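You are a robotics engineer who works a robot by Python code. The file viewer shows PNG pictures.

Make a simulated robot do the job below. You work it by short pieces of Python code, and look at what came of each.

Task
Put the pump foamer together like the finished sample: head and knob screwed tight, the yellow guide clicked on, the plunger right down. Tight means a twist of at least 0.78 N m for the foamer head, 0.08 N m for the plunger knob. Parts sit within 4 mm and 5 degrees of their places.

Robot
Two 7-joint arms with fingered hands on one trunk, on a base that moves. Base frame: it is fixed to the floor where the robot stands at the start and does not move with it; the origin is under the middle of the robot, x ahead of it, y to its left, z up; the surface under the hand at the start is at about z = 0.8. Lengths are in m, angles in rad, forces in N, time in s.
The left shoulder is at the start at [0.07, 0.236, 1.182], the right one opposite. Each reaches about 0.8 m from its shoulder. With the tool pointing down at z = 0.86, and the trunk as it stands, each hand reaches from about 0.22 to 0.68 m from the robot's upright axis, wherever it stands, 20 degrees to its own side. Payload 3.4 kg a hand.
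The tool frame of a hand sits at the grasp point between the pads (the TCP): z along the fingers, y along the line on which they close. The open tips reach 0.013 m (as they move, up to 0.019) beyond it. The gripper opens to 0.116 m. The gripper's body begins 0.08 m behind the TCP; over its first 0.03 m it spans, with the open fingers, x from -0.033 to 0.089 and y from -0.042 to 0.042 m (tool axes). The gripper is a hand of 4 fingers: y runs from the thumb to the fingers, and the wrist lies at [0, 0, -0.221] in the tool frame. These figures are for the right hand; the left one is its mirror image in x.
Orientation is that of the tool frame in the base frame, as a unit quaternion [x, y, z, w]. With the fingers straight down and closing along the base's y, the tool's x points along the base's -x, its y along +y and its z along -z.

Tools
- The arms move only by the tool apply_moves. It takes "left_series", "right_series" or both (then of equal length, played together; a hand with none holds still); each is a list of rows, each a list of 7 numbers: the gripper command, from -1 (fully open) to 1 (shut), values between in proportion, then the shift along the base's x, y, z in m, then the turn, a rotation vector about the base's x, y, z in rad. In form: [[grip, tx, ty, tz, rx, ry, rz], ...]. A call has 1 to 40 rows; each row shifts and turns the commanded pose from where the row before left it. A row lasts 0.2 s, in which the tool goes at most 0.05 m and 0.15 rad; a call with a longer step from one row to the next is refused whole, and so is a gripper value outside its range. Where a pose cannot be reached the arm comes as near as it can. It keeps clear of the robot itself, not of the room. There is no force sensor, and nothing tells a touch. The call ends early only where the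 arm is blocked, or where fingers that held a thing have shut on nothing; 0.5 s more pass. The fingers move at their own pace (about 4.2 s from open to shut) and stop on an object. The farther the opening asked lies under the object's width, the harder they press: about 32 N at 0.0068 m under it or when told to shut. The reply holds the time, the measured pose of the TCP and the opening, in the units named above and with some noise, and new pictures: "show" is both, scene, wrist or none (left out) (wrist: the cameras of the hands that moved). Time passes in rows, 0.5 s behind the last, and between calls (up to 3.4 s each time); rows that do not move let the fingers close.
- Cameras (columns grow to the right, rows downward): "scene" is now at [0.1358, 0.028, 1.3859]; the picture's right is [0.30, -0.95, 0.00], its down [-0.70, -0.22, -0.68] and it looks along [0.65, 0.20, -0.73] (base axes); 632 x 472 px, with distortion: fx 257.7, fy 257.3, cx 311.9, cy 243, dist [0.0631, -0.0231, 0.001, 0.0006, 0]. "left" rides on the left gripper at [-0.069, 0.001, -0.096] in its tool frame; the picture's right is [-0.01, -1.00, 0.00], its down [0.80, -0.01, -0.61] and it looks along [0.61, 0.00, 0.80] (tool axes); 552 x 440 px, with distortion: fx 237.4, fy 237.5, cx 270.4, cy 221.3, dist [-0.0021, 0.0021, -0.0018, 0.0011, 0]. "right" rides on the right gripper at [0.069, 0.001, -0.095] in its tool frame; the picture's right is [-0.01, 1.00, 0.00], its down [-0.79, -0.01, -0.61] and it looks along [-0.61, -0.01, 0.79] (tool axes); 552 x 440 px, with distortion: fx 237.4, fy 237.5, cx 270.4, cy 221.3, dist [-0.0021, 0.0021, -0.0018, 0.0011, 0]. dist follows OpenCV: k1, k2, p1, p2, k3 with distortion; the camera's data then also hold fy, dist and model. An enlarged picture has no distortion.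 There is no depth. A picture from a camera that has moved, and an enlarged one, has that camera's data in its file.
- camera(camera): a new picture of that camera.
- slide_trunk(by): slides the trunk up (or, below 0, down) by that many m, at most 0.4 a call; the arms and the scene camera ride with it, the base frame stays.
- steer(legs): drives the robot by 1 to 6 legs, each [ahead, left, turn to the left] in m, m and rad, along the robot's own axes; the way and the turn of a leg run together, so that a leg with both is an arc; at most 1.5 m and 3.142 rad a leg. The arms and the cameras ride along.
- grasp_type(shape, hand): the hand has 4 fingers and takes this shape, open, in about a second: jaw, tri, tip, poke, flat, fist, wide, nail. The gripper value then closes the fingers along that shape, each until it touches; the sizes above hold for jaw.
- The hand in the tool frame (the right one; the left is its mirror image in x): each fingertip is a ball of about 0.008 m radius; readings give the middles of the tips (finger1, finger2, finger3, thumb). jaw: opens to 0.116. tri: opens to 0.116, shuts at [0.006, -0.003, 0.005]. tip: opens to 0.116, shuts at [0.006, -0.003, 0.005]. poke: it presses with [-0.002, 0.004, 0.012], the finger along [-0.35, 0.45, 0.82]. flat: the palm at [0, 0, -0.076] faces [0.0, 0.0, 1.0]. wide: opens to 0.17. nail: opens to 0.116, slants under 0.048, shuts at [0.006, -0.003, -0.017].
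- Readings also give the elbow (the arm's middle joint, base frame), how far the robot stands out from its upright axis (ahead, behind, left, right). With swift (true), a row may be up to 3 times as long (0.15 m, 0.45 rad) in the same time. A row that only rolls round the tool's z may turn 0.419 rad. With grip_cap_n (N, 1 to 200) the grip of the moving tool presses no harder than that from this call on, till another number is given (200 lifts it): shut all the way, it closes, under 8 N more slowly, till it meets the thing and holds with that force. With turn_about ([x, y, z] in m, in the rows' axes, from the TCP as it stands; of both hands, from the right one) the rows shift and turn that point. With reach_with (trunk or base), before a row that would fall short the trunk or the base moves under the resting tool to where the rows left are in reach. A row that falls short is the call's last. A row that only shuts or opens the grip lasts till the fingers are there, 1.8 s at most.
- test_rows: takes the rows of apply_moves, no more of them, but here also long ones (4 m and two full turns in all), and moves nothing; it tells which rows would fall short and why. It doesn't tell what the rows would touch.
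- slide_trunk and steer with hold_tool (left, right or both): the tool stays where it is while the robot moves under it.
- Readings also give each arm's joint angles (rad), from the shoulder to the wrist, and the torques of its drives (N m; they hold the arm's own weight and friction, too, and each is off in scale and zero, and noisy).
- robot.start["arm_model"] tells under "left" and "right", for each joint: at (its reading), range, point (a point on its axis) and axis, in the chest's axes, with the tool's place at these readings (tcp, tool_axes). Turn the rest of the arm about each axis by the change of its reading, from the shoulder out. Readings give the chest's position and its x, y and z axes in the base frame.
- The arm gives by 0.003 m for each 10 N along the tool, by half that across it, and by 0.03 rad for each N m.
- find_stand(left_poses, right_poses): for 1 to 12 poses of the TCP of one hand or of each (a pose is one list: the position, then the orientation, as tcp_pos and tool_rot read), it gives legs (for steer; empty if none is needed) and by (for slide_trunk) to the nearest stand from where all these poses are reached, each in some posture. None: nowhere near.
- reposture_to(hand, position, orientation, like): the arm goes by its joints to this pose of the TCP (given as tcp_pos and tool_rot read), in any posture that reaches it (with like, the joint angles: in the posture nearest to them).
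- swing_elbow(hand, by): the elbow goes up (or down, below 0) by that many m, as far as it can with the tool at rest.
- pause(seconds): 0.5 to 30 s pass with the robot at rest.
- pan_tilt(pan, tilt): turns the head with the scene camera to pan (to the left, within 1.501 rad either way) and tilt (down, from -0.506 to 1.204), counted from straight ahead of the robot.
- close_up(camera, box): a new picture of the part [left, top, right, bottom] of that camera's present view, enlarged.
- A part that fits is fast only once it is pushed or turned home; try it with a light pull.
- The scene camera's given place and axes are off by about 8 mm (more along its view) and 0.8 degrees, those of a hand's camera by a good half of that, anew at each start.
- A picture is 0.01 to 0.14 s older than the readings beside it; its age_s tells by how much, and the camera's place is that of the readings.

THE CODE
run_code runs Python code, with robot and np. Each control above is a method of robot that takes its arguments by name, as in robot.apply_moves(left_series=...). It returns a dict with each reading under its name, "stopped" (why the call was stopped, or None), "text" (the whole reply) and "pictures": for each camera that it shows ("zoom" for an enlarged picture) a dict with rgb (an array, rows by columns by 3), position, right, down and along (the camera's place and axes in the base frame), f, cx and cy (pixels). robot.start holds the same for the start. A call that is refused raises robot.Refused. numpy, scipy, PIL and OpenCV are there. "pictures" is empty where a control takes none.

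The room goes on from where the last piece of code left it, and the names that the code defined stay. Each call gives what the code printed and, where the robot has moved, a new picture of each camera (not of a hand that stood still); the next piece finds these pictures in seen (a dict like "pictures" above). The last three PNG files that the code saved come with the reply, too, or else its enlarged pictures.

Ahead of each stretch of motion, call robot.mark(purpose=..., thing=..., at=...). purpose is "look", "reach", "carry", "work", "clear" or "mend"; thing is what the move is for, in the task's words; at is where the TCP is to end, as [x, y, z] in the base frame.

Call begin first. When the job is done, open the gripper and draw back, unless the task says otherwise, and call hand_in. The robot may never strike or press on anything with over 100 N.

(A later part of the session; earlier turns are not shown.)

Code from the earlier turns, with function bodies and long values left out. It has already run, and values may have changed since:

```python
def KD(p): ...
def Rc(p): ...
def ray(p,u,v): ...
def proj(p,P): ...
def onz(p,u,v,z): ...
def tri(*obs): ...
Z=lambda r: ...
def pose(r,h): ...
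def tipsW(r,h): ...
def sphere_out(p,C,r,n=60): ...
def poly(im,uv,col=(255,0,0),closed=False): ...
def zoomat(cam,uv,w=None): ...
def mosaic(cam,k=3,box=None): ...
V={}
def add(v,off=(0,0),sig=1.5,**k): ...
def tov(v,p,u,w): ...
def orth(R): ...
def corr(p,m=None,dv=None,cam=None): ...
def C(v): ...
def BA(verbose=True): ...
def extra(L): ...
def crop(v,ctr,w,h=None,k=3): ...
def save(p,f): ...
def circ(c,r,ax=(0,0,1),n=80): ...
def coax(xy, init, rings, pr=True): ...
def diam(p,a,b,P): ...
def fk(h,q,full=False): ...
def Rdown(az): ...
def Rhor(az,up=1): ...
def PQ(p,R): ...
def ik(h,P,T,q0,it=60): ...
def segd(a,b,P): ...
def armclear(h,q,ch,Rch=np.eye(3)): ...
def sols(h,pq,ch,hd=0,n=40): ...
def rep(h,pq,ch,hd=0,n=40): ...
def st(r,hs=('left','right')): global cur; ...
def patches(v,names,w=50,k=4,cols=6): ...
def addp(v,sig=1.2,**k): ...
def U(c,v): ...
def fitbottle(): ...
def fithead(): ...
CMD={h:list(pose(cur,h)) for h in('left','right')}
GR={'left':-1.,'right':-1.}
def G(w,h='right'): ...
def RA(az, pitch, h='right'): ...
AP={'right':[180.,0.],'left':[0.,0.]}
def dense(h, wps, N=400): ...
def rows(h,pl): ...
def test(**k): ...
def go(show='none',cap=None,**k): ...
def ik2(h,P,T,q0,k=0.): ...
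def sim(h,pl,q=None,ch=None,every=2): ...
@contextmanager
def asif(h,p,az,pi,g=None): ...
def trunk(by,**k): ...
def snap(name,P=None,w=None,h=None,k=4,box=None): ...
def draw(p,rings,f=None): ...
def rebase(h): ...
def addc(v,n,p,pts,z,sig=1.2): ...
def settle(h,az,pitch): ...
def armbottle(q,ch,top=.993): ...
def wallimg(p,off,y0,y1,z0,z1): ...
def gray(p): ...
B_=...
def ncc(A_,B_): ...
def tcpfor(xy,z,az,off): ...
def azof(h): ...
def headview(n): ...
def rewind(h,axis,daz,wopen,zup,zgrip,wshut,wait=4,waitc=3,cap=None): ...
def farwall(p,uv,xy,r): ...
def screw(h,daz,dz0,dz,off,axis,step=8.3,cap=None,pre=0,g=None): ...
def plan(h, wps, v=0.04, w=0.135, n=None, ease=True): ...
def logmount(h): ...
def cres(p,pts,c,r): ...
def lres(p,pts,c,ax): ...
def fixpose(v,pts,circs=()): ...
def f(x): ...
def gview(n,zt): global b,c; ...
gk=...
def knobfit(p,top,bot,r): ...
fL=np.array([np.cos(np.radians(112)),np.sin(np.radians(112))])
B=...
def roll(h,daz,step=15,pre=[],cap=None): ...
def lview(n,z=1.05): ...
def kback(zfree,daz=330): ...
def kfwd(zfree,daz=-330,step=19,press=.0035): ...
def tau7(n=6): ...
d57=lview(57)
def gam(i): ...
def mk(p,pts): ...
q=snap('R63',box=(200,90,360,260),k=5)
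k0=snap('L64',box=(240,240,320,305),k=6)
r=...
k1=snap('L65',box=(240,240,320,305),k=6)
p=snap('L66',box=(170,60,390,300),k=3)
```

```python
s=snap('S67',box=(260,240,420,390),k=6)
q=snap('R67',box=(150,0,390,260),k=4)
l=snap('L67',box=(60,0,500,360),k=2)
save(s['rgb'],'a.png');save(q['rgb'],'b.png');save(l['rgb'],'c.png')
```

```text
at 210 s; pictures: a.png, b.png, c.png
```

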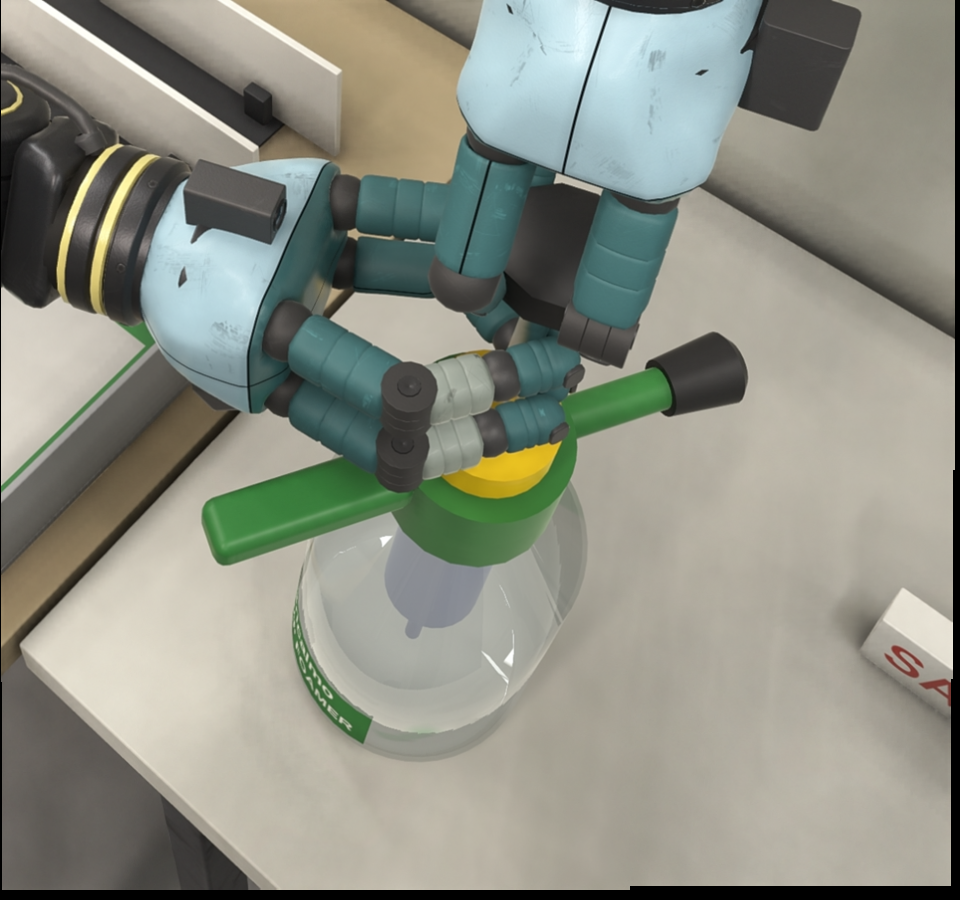

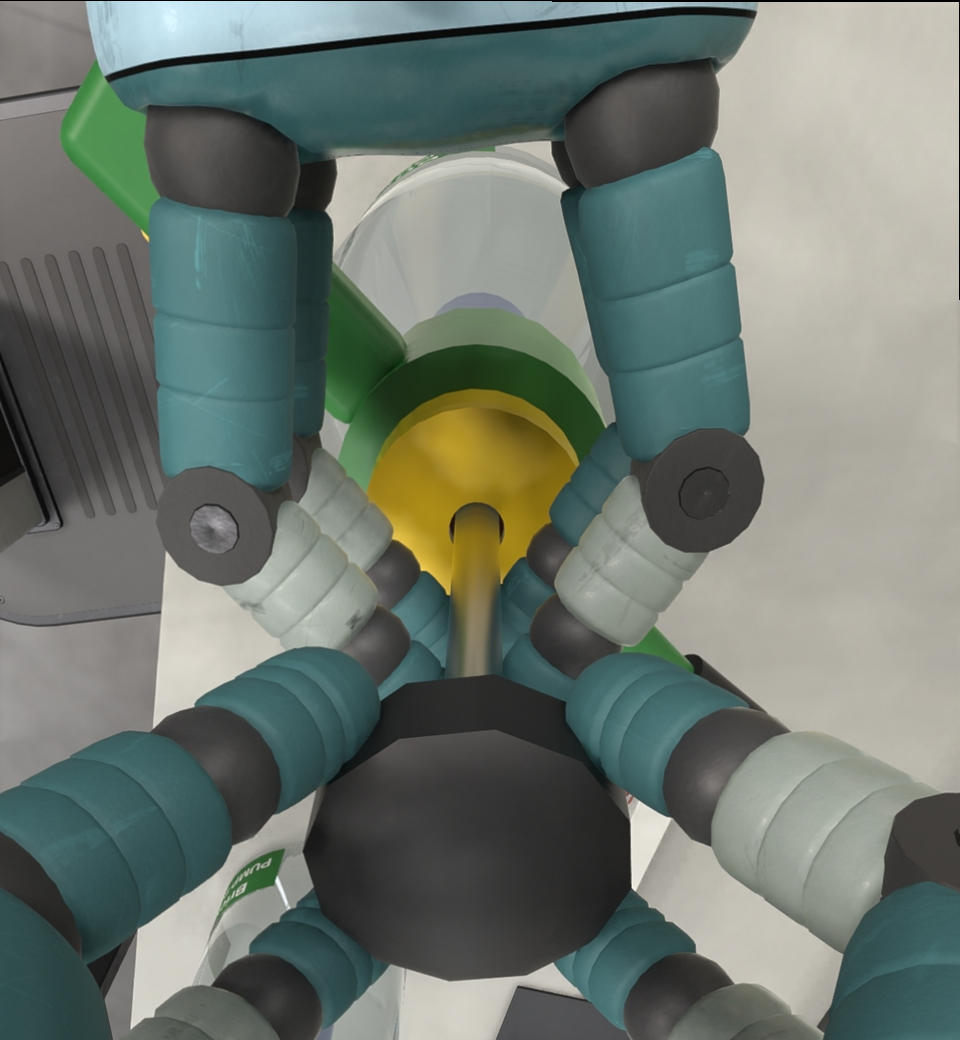

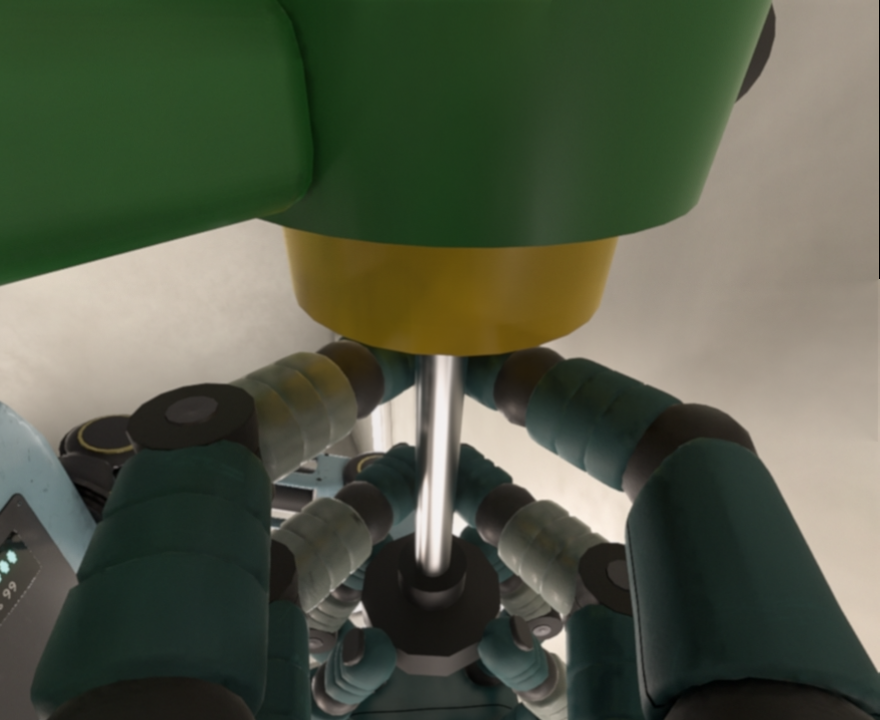

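```python
Gt,e=tri((q,476,526),(l,449,292));print('guide top',Gt,e)
# valve tip before: on axis B
s58=C('S58');o,d=ray(s58,601,600)
t=((B-o[:2])@d[:2])/(d[:2]@d[:2]);Vt0=o+t*d;print('valve before',Vt0)
Lv=1.029-Vt0[2]
o,d=ray(s,413,632);ts=np.linspace(.4,.8,4001);Ps=o+ts[:,None]*d-np.r_[Vt0[:2]-B,0];dist=np.linalg.norm(Ps-Gt,axis=1)
i=np.where((Ps[:,2]<1.0))[0];i=i[np.argmin(abs(dist[i]-Lv))];Vt=Ps[i];ax=(Gt-Vt)/np.linalg.norm(Gt-Vt)
print('valve now',Vt,'axis',ax,'tilt',np.degrees(np.arccos(ax[2])))
Bc=Gt-ax*(1.029-.7986);print('base centre',Bc,'knob',Gt+ax*.112)
print('table corner',onz(s,22,648,.7986),onz(s,300,340,.7986),onz(s,280,888,.7986))
draw(s,[(Bc,.055,ax),(Gt,.0235,ax),(Gt-ax*.016,.033,ax),(np.r_[B,.7986],.055,(0,0,1),(0,0,255))],'a.png')
draw(s58,[(np.r_[B,.7986],.055),(np.r_[B,1.029],.0235),(np.r_[B,1.013],.033)],'b.png')
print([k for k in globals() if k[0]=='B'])
```

```text
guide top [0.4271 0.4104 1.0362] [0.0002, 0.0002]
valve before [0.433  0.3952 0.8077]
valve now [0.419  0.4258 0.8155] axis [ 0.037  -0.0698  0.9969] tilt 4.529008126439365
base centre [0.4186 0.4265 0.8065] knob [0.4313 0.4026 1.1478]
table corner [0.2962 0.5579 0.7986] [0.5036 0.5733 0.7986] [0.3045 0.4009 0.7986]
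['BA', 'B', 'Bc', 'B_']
at 210 s; pictures: a.png, b.png
```

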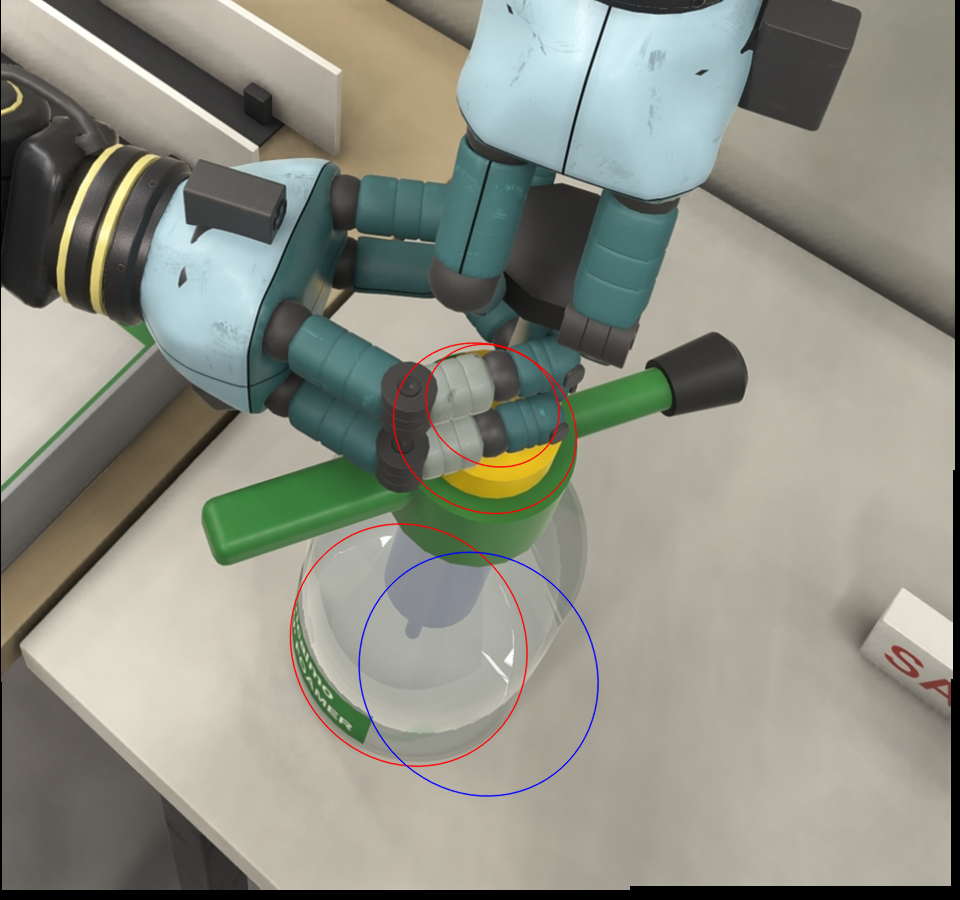

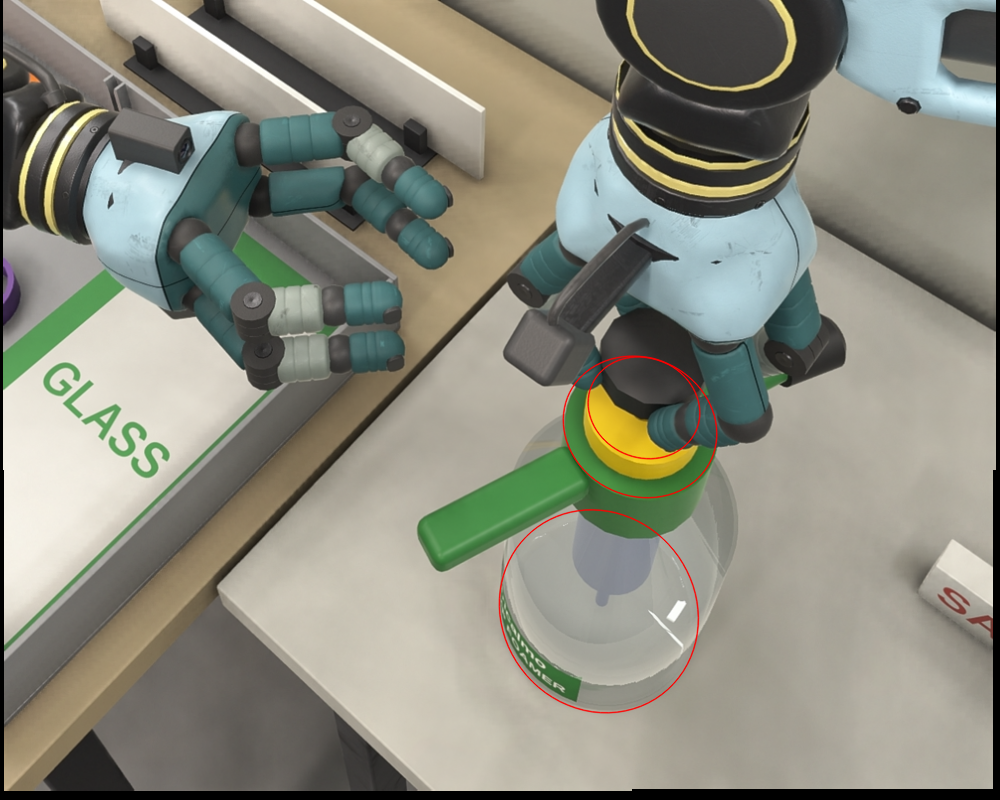

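```python
print(BA,B_)
robot.mark(purpose='clear',thing='plunger rod',at=[.3914,.498,1.072])
r=go(left=[(CMD['left'][0],CMD['left'][1],G(.036,'left'),AP['left'])]*5)
print(r['left_fingertips']);st(r,['right'])
s=snap('S68',box=(260,240,420,390),k=6)
q=snap('R68',box=(150,0,390,260),k=4)
l=snap('L68',box=(60,0,500,360),k=2)
save(s['rgb'],'a.png');save(q['rgb'],'b.png');save(l['rgb'],'c.png')
```

```text
<function BA at 0x7f520f145d00> [[-0.03   -0.0268 -0.0218 ... -0.009  -0.0093 -0.0094]
 [-0.027  -0.0241 -0.0195 ... -0.0079 -0.0081 -0.0082]
 [-0.0215 -0.019  -0.0151 ... -0.006  -0.0061 -0.0062]
 ...
 [ 0.2157  0.2109  0.1981 ... -0.0456 -0.0448 -0.0445]
 [ 0.2306  0.2269  0.2181 ... -0.0369 -0.0363 -0.036 ]
 [ 0.2395  0.2356  0.2273 ... -0.0327 -0.0321 -0.0318]]
t 211.5 stopped: None base [0.0768, 0.1873, 0.432] chest [0.0791, 0.1927, 1.334]
left [0.4304 0.3997 1.074 ] x [-0.005  0.     1.   ] z [ 0.382 -0.924  0.002] w 0.037 elb [0.0809, 0.6742, 1.2075]
    q [0.805, 0.929, -1.414, 1.653, -0.155, 0.897, -0.546] tau [6.97, 3.21, 4.5, 2.94, 0.7, 0.34, 0.07] clr 0.235
    err mm [0.3 1.3 2. ] mrad [-0. -5.  8.]
[[-0.0187, 0.0253, 0.0038], [0.0186, 0.0265, 0.0059], [0.0185, -0.0267, 0.0043], [-0.0193, -0.0259, 0.0051]]
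t 211.5 stopped: None base [0.0768, 0.1873, 0.432] chest [0.0791, 0.1927, 1.334]
right [0.4323 0.3965 1.139 ] x [-0.318  0.948  0.006] z [-0.004  0.005 -1.   ] w 0.0273 elb [0.4931, 0.0946, 1.3908]
    q [1.792, 0.195, -1.712, 1.662, 1.78, -1.449, 1.553] tau [12.08, 0.87, 4.72, -1.31, -0.12, -0.38, 0.12] clr 0.221
at 212 s; pictures: scene, left, a.png, b.png, c.png
```

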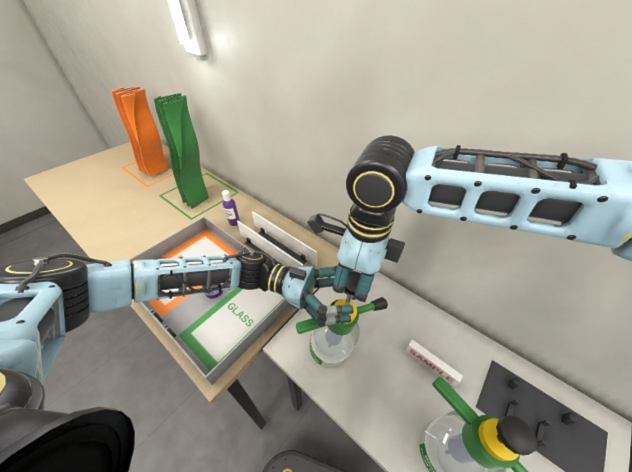

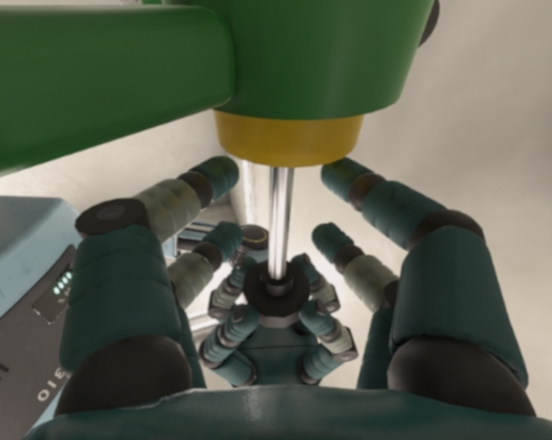

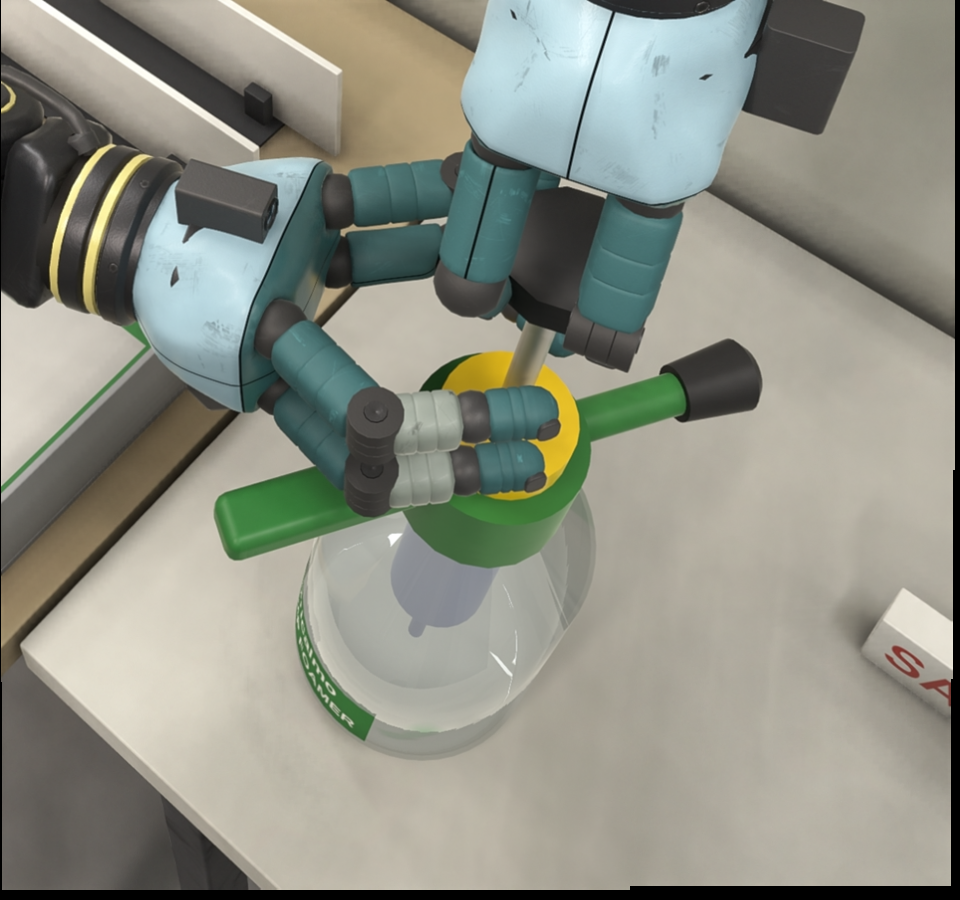

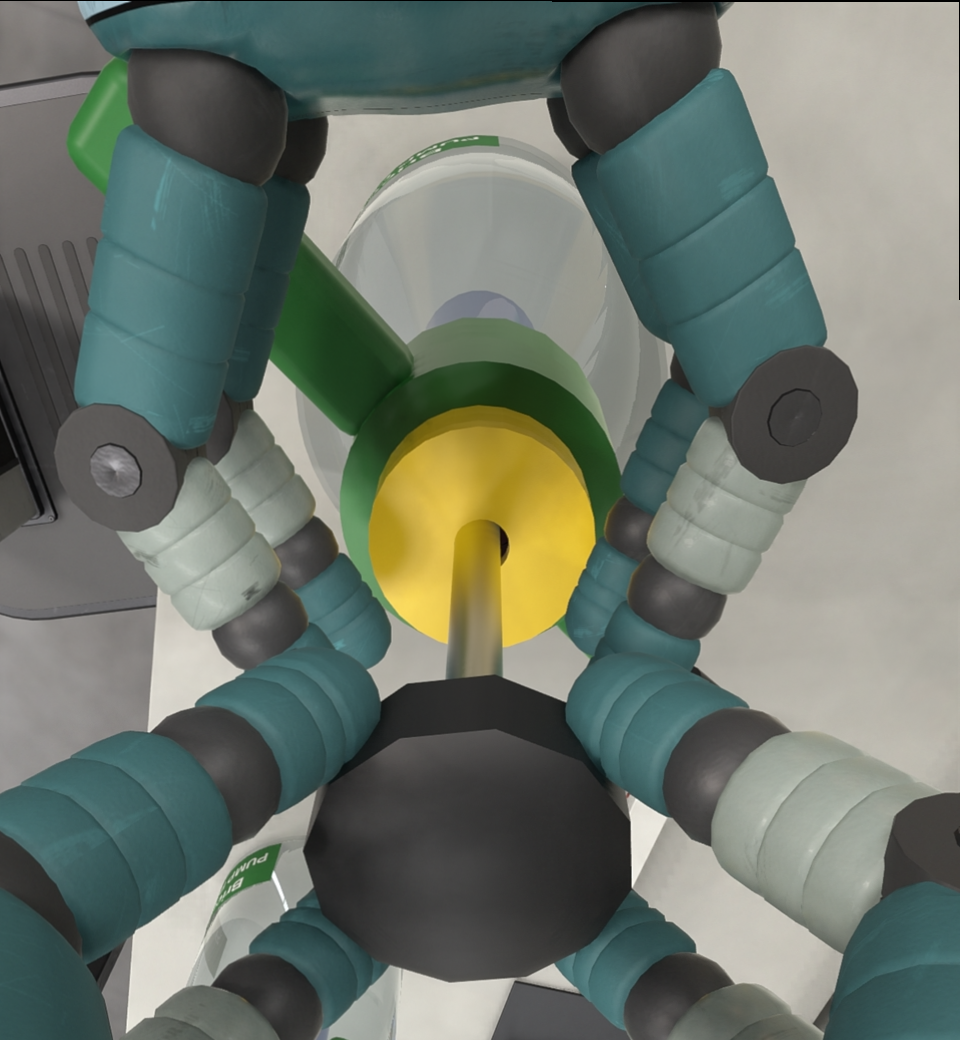

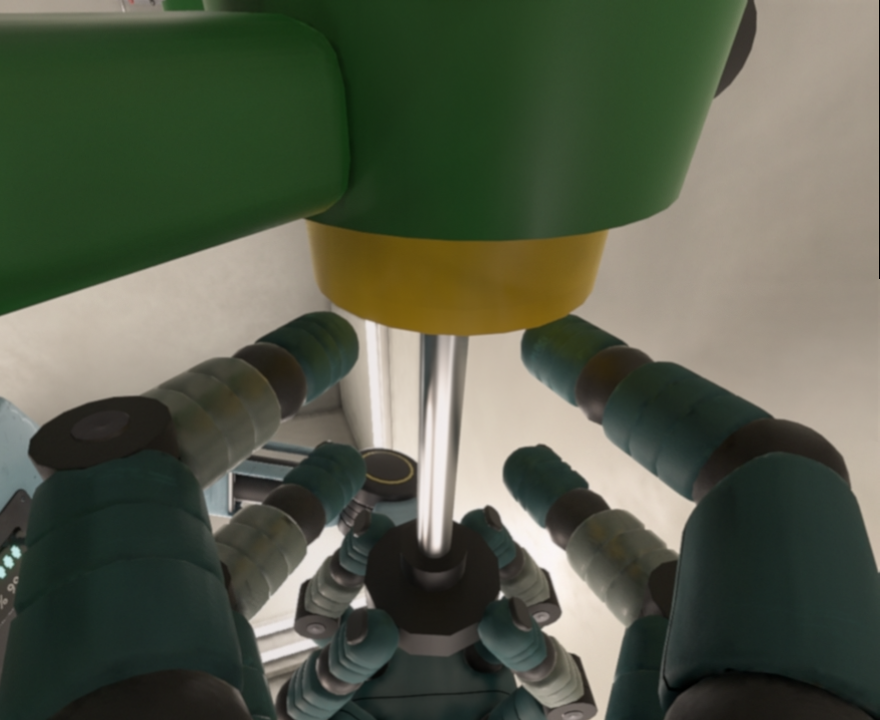

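```python
def bottle(s,uvv,Gt):
    o,d=ray(s,*uvv);ts=np.linspace(.4,.8,4001);Ps=o+ts[:,None]*d-np.r_[Vt0[:2]-B,0];dist=np.linalg.norm(Ps-Gt,axis=1)
    i=np.where((Ps[:,2]<1.0))[0];i=i[np.argmin(abs(dist[i]-Lv))];Vt=Ps[i];ax=(Gt-Vt)/np.linalg.norm(Gt-Vt)
    Bc=Gt-ax*(1.029-.7986);print('axis',ax,'tilt',np.degrees(np.arccos(ax[2])),'base',Bc,'knob',Gt+ax*.105);return Bc,ax
Gt,e=tri((q,483,543),(l,452,277));print('guide top',Gt,e)
Bc,ax=bottle(s,(416,631),Gt)
print(list(V)[:20])
p0=corr(robot.start['pictures']['scene'],cam='scene')
c0=crop(p0,(*B,.87),160,k=5)
draw(c0,[(np.r_[B,.7986],.055),(np.r_[Bc[:2],.7986],.055,(0,0,1),(0,0,255))],'a.png')
draw(s,[(Bc,.055,ax),(Gt,.0235,ax),(Gt-ax*.016,.033,ax)],'b.png')
for k_,v_ in list(globals().items()):
    if isinstance(v_,np.ndarray) and v_.shape in((2,),(3,)) and np.linalg.norm(v_[:2]-B)<.04: print(k_,v_)
```

```text
guide top [0.4295 0.4068 1.0343] [0.0008, 0.0008]
axis [ 0.0399 -0.0839  0.9957] tilt 5.330736896708184 base [0.4204 0.4261 0.8049] knob [0.4337 0.398  1.1389]
['S0', 'R0', 'L0', 'S1', 'R1', 'L1', 'R2', 'R3', 'L3', 'S3', 'L4', 'R4', 'R5', 'L5', 'R6', 'L6', 'S6', 'R7', 'L7', 'S7']
B [0.4326 0.3961]
Bc [0.4204 0.4261 0.8049]
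P [0.4301 0.3984 1.072 ]
xy [0.4315 0.3929]
E [0.4302 0.3898]
pL [0.4302 0.3995 1.0724]
AX [0.4325 0.3918]
pi_ [0.4372 0.3763 1.0532]
PG [0.4335 0.3921 1.0265]
TIP [0.4326 0.3961 1.0556]
gh [0.4331 0.3951 1.0289]
KP0 [0.432  0.3966 1.0707]
Gt [0.4295 0.4068 1.0343]
Vt0 [0.433  0.3952 0.8077]
Vt [0.419  0.4258 0.8155]
at 212 s; pictures: a.png, b.png
```

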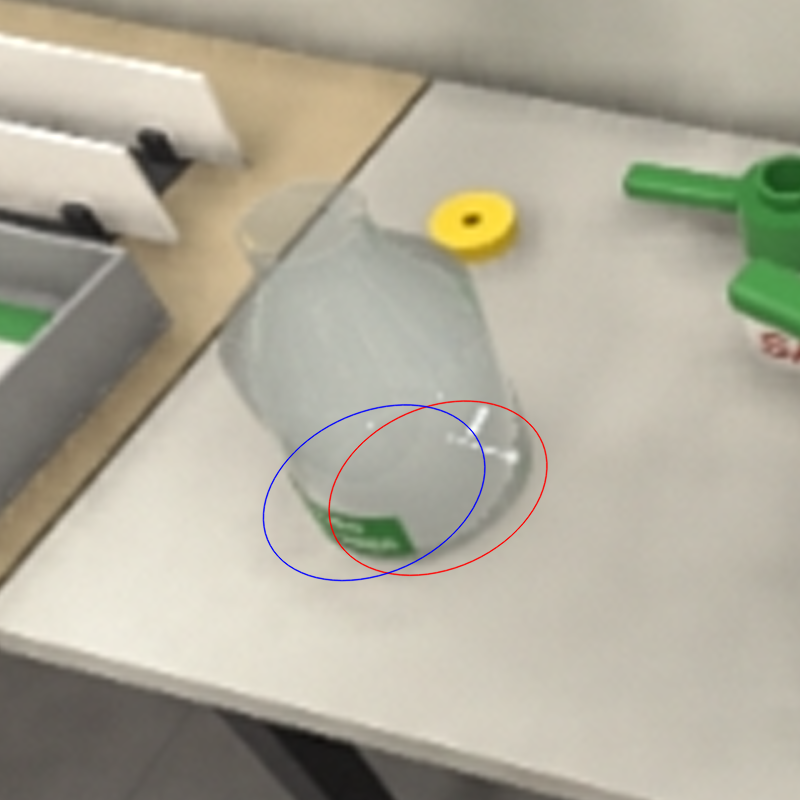

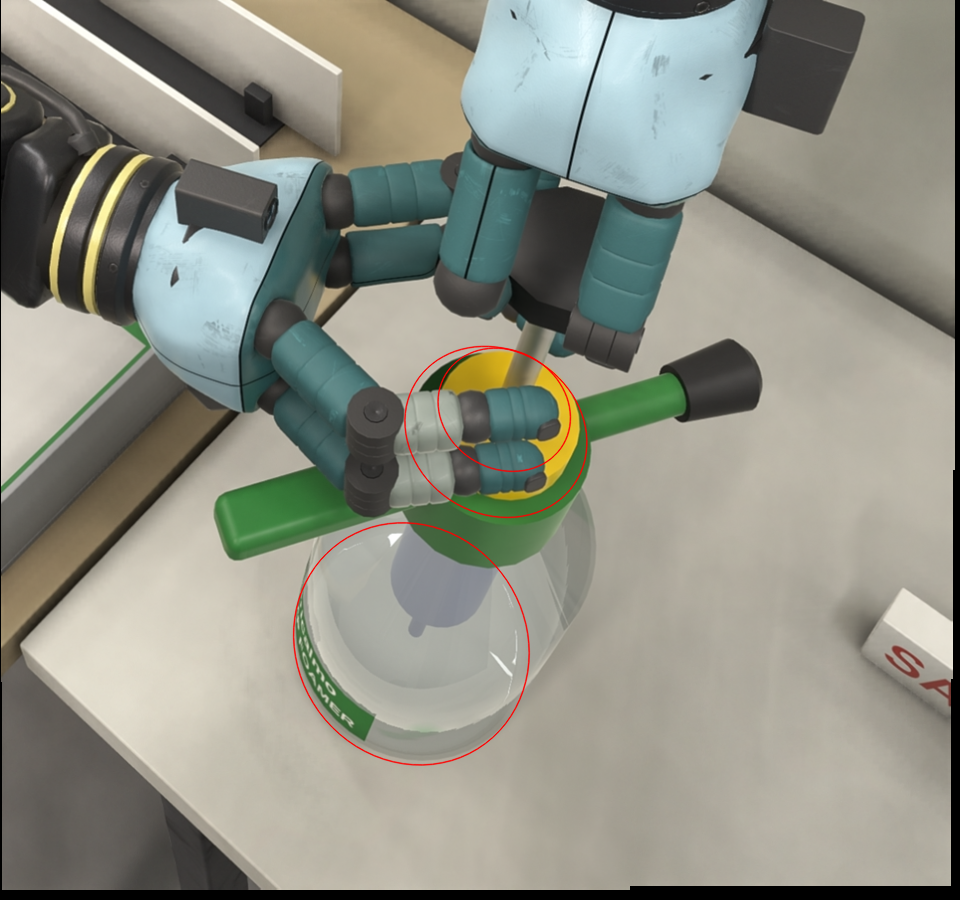

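```python
def cyl(p,uv,c,r=.05):
    o,d=ray(p,*uv);a_=d[:2]@d[:2];b_=2*d[:2]@(o[:2]-c);c_=(o[:2]-c)@(o[:2]-c)-r*r
    t=(-b_-np.sqrt(b_*b_-4*a_*c_))/2/a_;P=o+t*d;return np.degrees(np.arctan2(*(P[:2]-c)[::-1]))%360,P[2]
f0=coax(B,{'r':.05},[(.803,'r',c0,[(330,540),(370,556),(420,557),(470,540),(510,505),(532,460)])])
B00=np.array([f0['x'],f0['y']])
print('label edge start',cyl(c0,(415,553),B00),'now',cyl(s,(366,740),Bc[:2]),'before',cyl(s58,(578,700),B))
Bn=np.array([.4208,.4265])
PLb=Bn+fL*.11
plL=plan('left',[(*PLb,1.072,112,-90,G(.036,'left'))],n=6)
hR=(CMD['right'][0],CMD['right'][1],GR['right'],AP['right'])
plR=[hR]*2+plan('right',[(Bn[0]-.001,Bn[1]-.0005,1.132,108,-4.6,gk)],n=7)
plL=plL+[plL[-1]]*(len(plR)-len(plL))
print(AP['right'],plR[-1][1][:,2]);sim('right',plR);sim('left',plL);test(left=plL,right=plR)
```

```text
{'x': 0.4368, 'y': 0.4066, 'r': 0.0562} rms mm 0.46
label edge start (np.float64(205.90829994989605), np.float64(0.798216134515853)) now (np.float64(196.28481937095134), np.float64(0.8037621492814091)) before (np.float64(206.34858881602804), np.float64(0.7954004295200913))
[np.float64(108.0), 0, 0] [ 0.0248 -0.0763 -0.9968]
1 [0.432 0.397 1.139] [108.   0.   0.] [ 1.79  0.18 -1.72  1.64  1.78 -1.45  1.55] elb [0.49 0.1  1.39] clr 0.220 
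3 [0.429 0.404 1.137] [108.  -1.   0.] [ 1.79  0.13 -1.72  1.59  1.78 -1.47  1.55] elb [0.49 0.11 1.39] clr 0.220 
5 [0.425 0.414 1.135] [108.  -3.   0.] [ 1.79  0.07 -1.73  1.53  1.79 -1.49  1.55] elb [0.48 0.13 1.39] clr 0.219 
7 [0.421 0.424 1.133] [108.  -4.   0.] [ 1.78  0.01 -1.73  1.46  1.8  -1.51  1.54] elb [0.47 0.14 1.39] clr 0.218 
8 [0.42  0.426 1.132] [108.  -5.   0.] [ 1.78 -0.   -1.73  1.45  1.8  -1.52  1.54] elb [0.47 0.15 1.39] clr 0.218 
1 [0.415 0.437 1.072] [112. -90.   0.] [ 0.81  0.99 -1.41  1.6  -0.14  1.02 -0.55] elb [0.07 0.68 1.22] clr 0.275 
3 [0.395 0.489 1.072] [112. -90.   0.] [ 0.8   1.07 -1.39  1.52 -0.12  1.17 -0.56] elb [0.05 0.69 1.23] clr 0.330 
5 [0.38  0.528 1.072] [112. -90.   0.] [ 0.81  1.11 -1.39  1.43 -0.11  1.3  -0.57] elb [0.04 0.69 1.24] clr 0.370 
7 [0.38  0.528 1.072] [112. -90.   0.] [ 0.81  1.11 -1.39  1.43 -0.11  1.3  -0.57] elb [0.04 0.69 1.24] clr 0.370 
8 [0.38  0.528 1.072] [112. -90.   0.] [ 0.81  1.11 -1.39  1.43 -0.11  1.3  -0.57] elb [0.04 0.69 1.24] clr 0.370 
test: every row is in reach
at 212 s; pictures: scene
```

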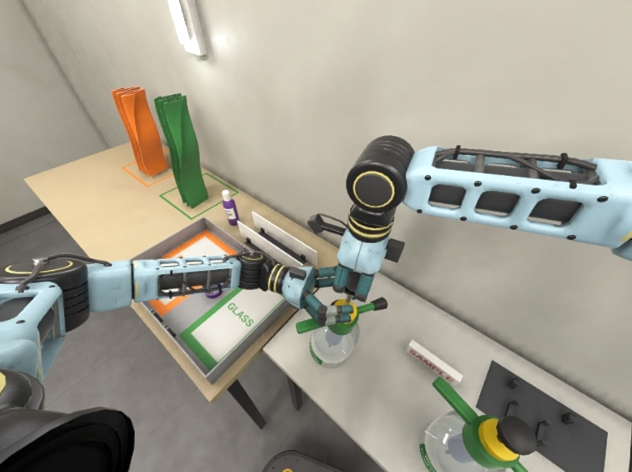

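```python
robot.mark(purpose='mend',thing='pump foamer',at=[float(x) for x in plR[-1][0]])
r=go(left=plL,right=plR)
s=snap('S69',box=(260,240,420,390),k=6)
q=snap('R69',box=(150,0,390,260),k=4)
l=snap('L69',box=(90,0,420,330),k=3)
draw(s,[(np.r_[Bn,.7986],.055),(np.r_[Bn,1.029],.0235),(np.r_[Bn,1.013],.033)],'a.png')
draw(q,[(np.r_[Bn,.7986],.055),(np.r_[Bn,1.029],.0235),(np.r_[Bn,1.013],.033)],'b.png')
save(mk(l,[(*Bn,z) for z in (1.029,1.05,1.07,1.09,1.11)]),'c.png')
```

```text
t 213.9 stopped: None base [0.0768, 0.1873, 0.432] chest [0.0808, 0.1934, 1.3335]
left [0.3811 0.529  1.0724] x [-0.003  0.     1.   ] z [ 0.378 -0.926  0.002] w 0.037 elb [0.0383, 0.6891, 1.2331]
    q [0.775, 1.121, -1.349, 1.457, -0.127, 1.285, -0.564] tau [6.36, 5.15, 4.61, 1.84, 0.82, 0.38, 0.07] clr 0.370
right [0.4207 0.4247 1.1322] x [-0.315  0.946 -0.079] z [ 0.025 -0.075 -0.997] w 0.0279 elb [0.4736, 0.1398, 1.3894]
    q [1.778, 0.016, -1.726, 1.478, 1.789, -1.52, 1.548] tau [11.71, 0.96, 4.3, -1.48, -0.07, -0.54, 0.1] clr 0.217
    err mm [1.5 0.5 0.4] mrad [-0. -3.  3.]
    err mm [ 0.9 -1.3  0.2] mrad [1. 0. 7.]
at 214 s; pictures: scene, right, left, a.png, b.png, c.png
```

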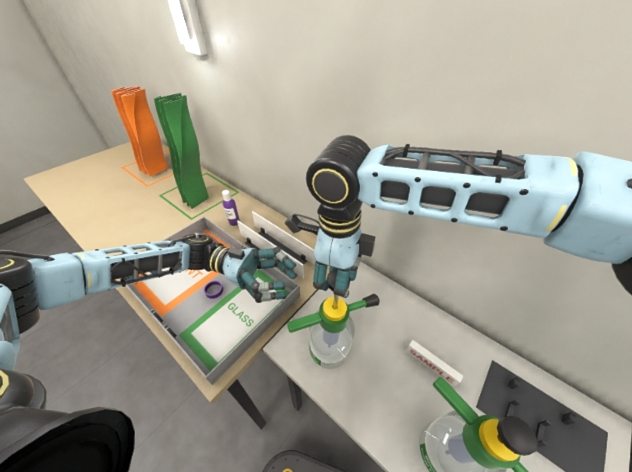

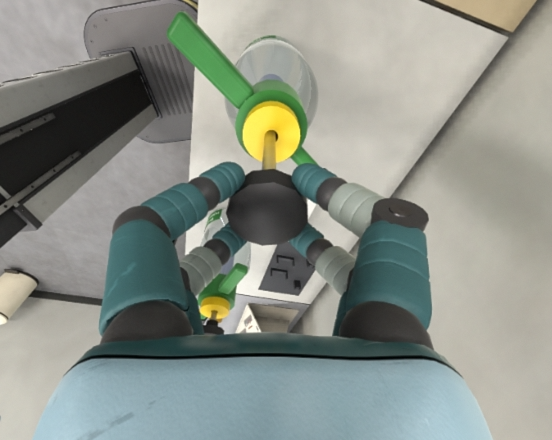

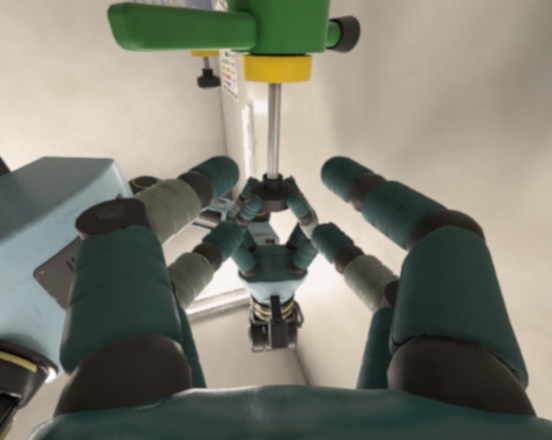

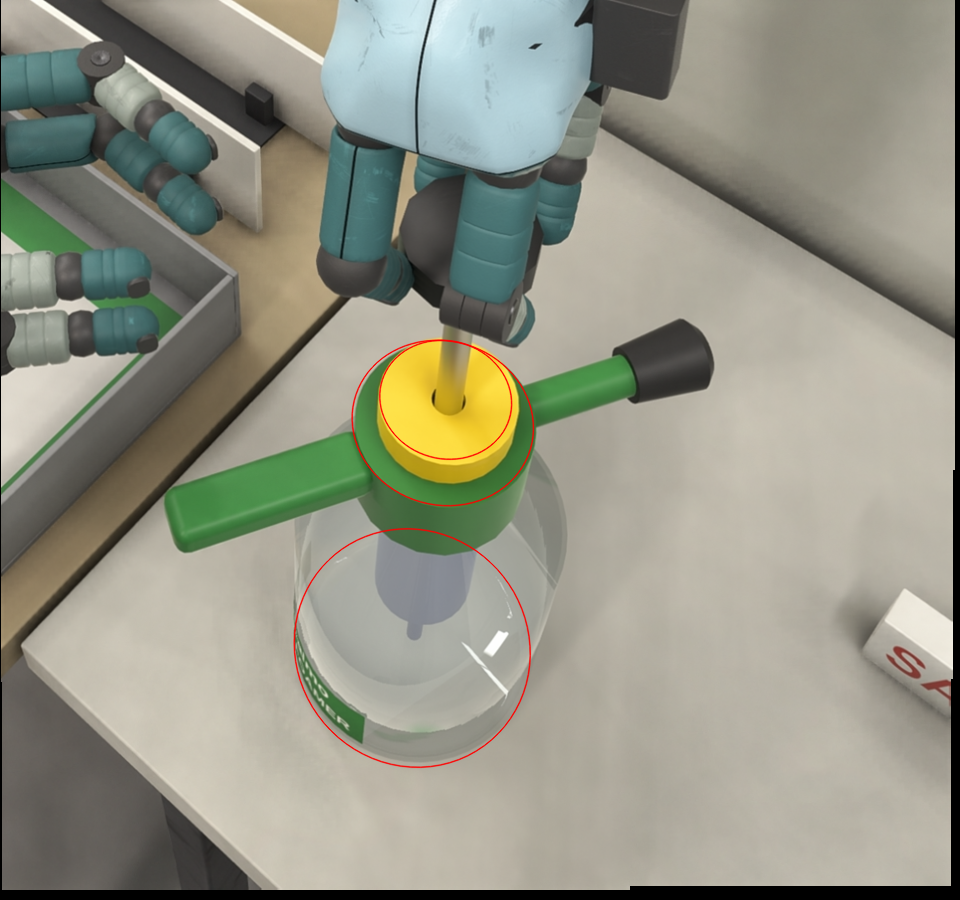

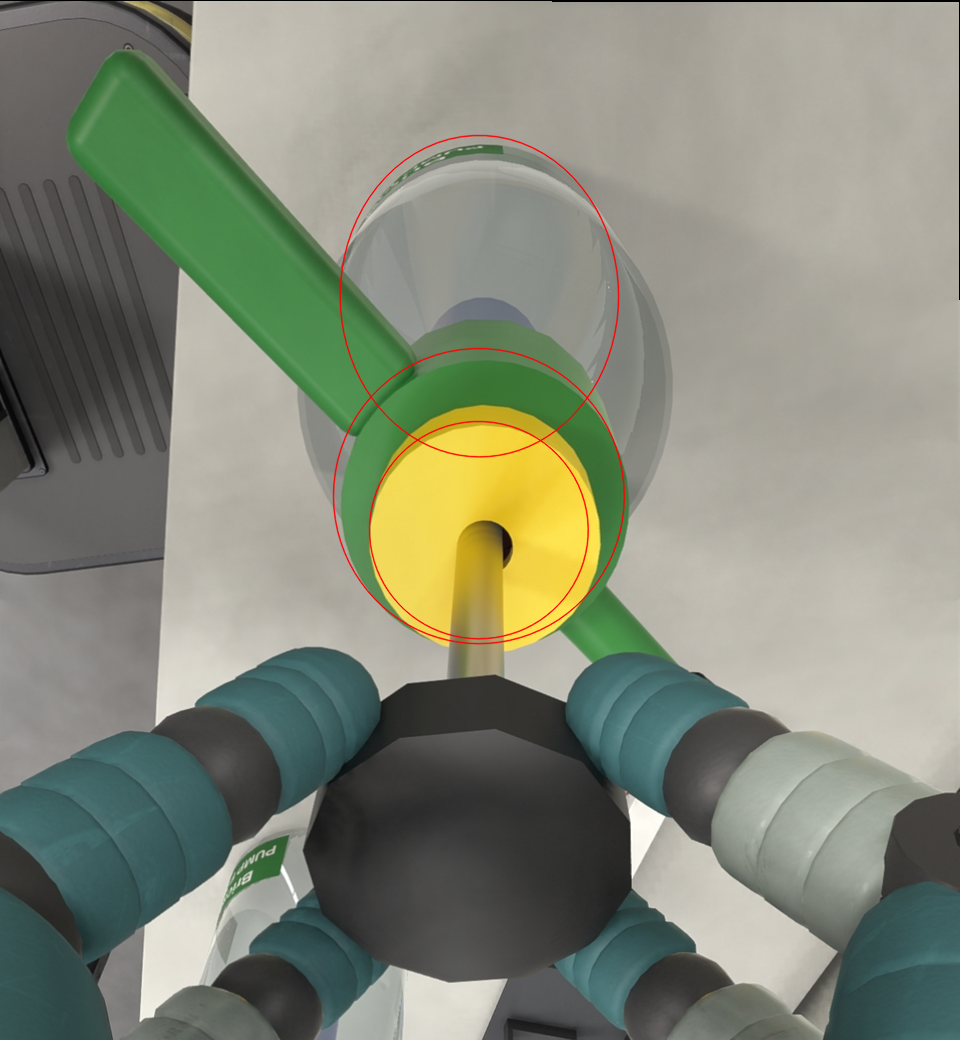

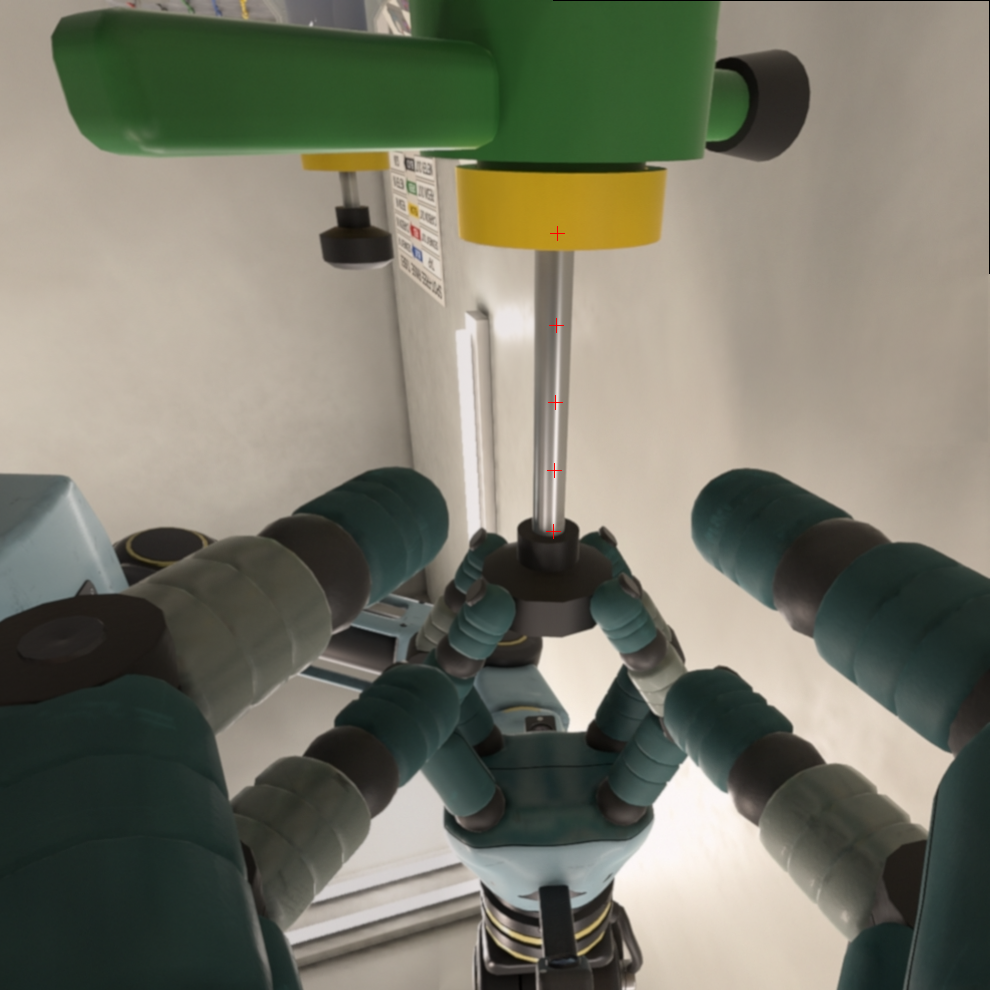

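```python
B=np.array([.4222,.4255])
Pd=[.4213,.4265,1.0670]
robot.mark(purpose='work',thing='plunger',at=Pd)
pl=plan('right',[(.4212,.4264,1.11,108,-4.6,gk),(*Pd[:2],1.076,108,-4.6,gk)],n=5)
pl+= [(np.r_[Pd[:2],z],pl[-1][1],gk,pl[-1][3]) for z in (1.071,1.067)]
r=go(right=pl)
l=snap('L70',box=(90,0,420,330),k=3);q=snap('R70',box=(150,0,390,260),k=4)
save(np.hstack([d57,lview(71)]),'a.png');save(l['rgb'],'b.png');save(q['rgb'],'c.png')
```

```text
t 215.6 stopped: None base [0.0768, 0.1873, 0.432] chest [0.0792, 0.1921, 1.3346]
right [0.4208 0.4246 1.0697] x [-0.313  0.946 -0.082] z [ 0.025 -0.077 -0.997] w 0.0287 elb [0.4733, 0.1481, 1.3594]
    q [1.691, -0.012, -1.827, 1.457, 1.719, -1.408, 1.553] tau [8.71, -0.1, 2.68, -0.21, 0.19, 0.23, 0.06] clr 0.202
    err mm [-0.5 -1.9  2.7] mrad [-1. -0.  6.]
at 216 s; pictures: scene, right, left, a.png, b.png, c.png
```

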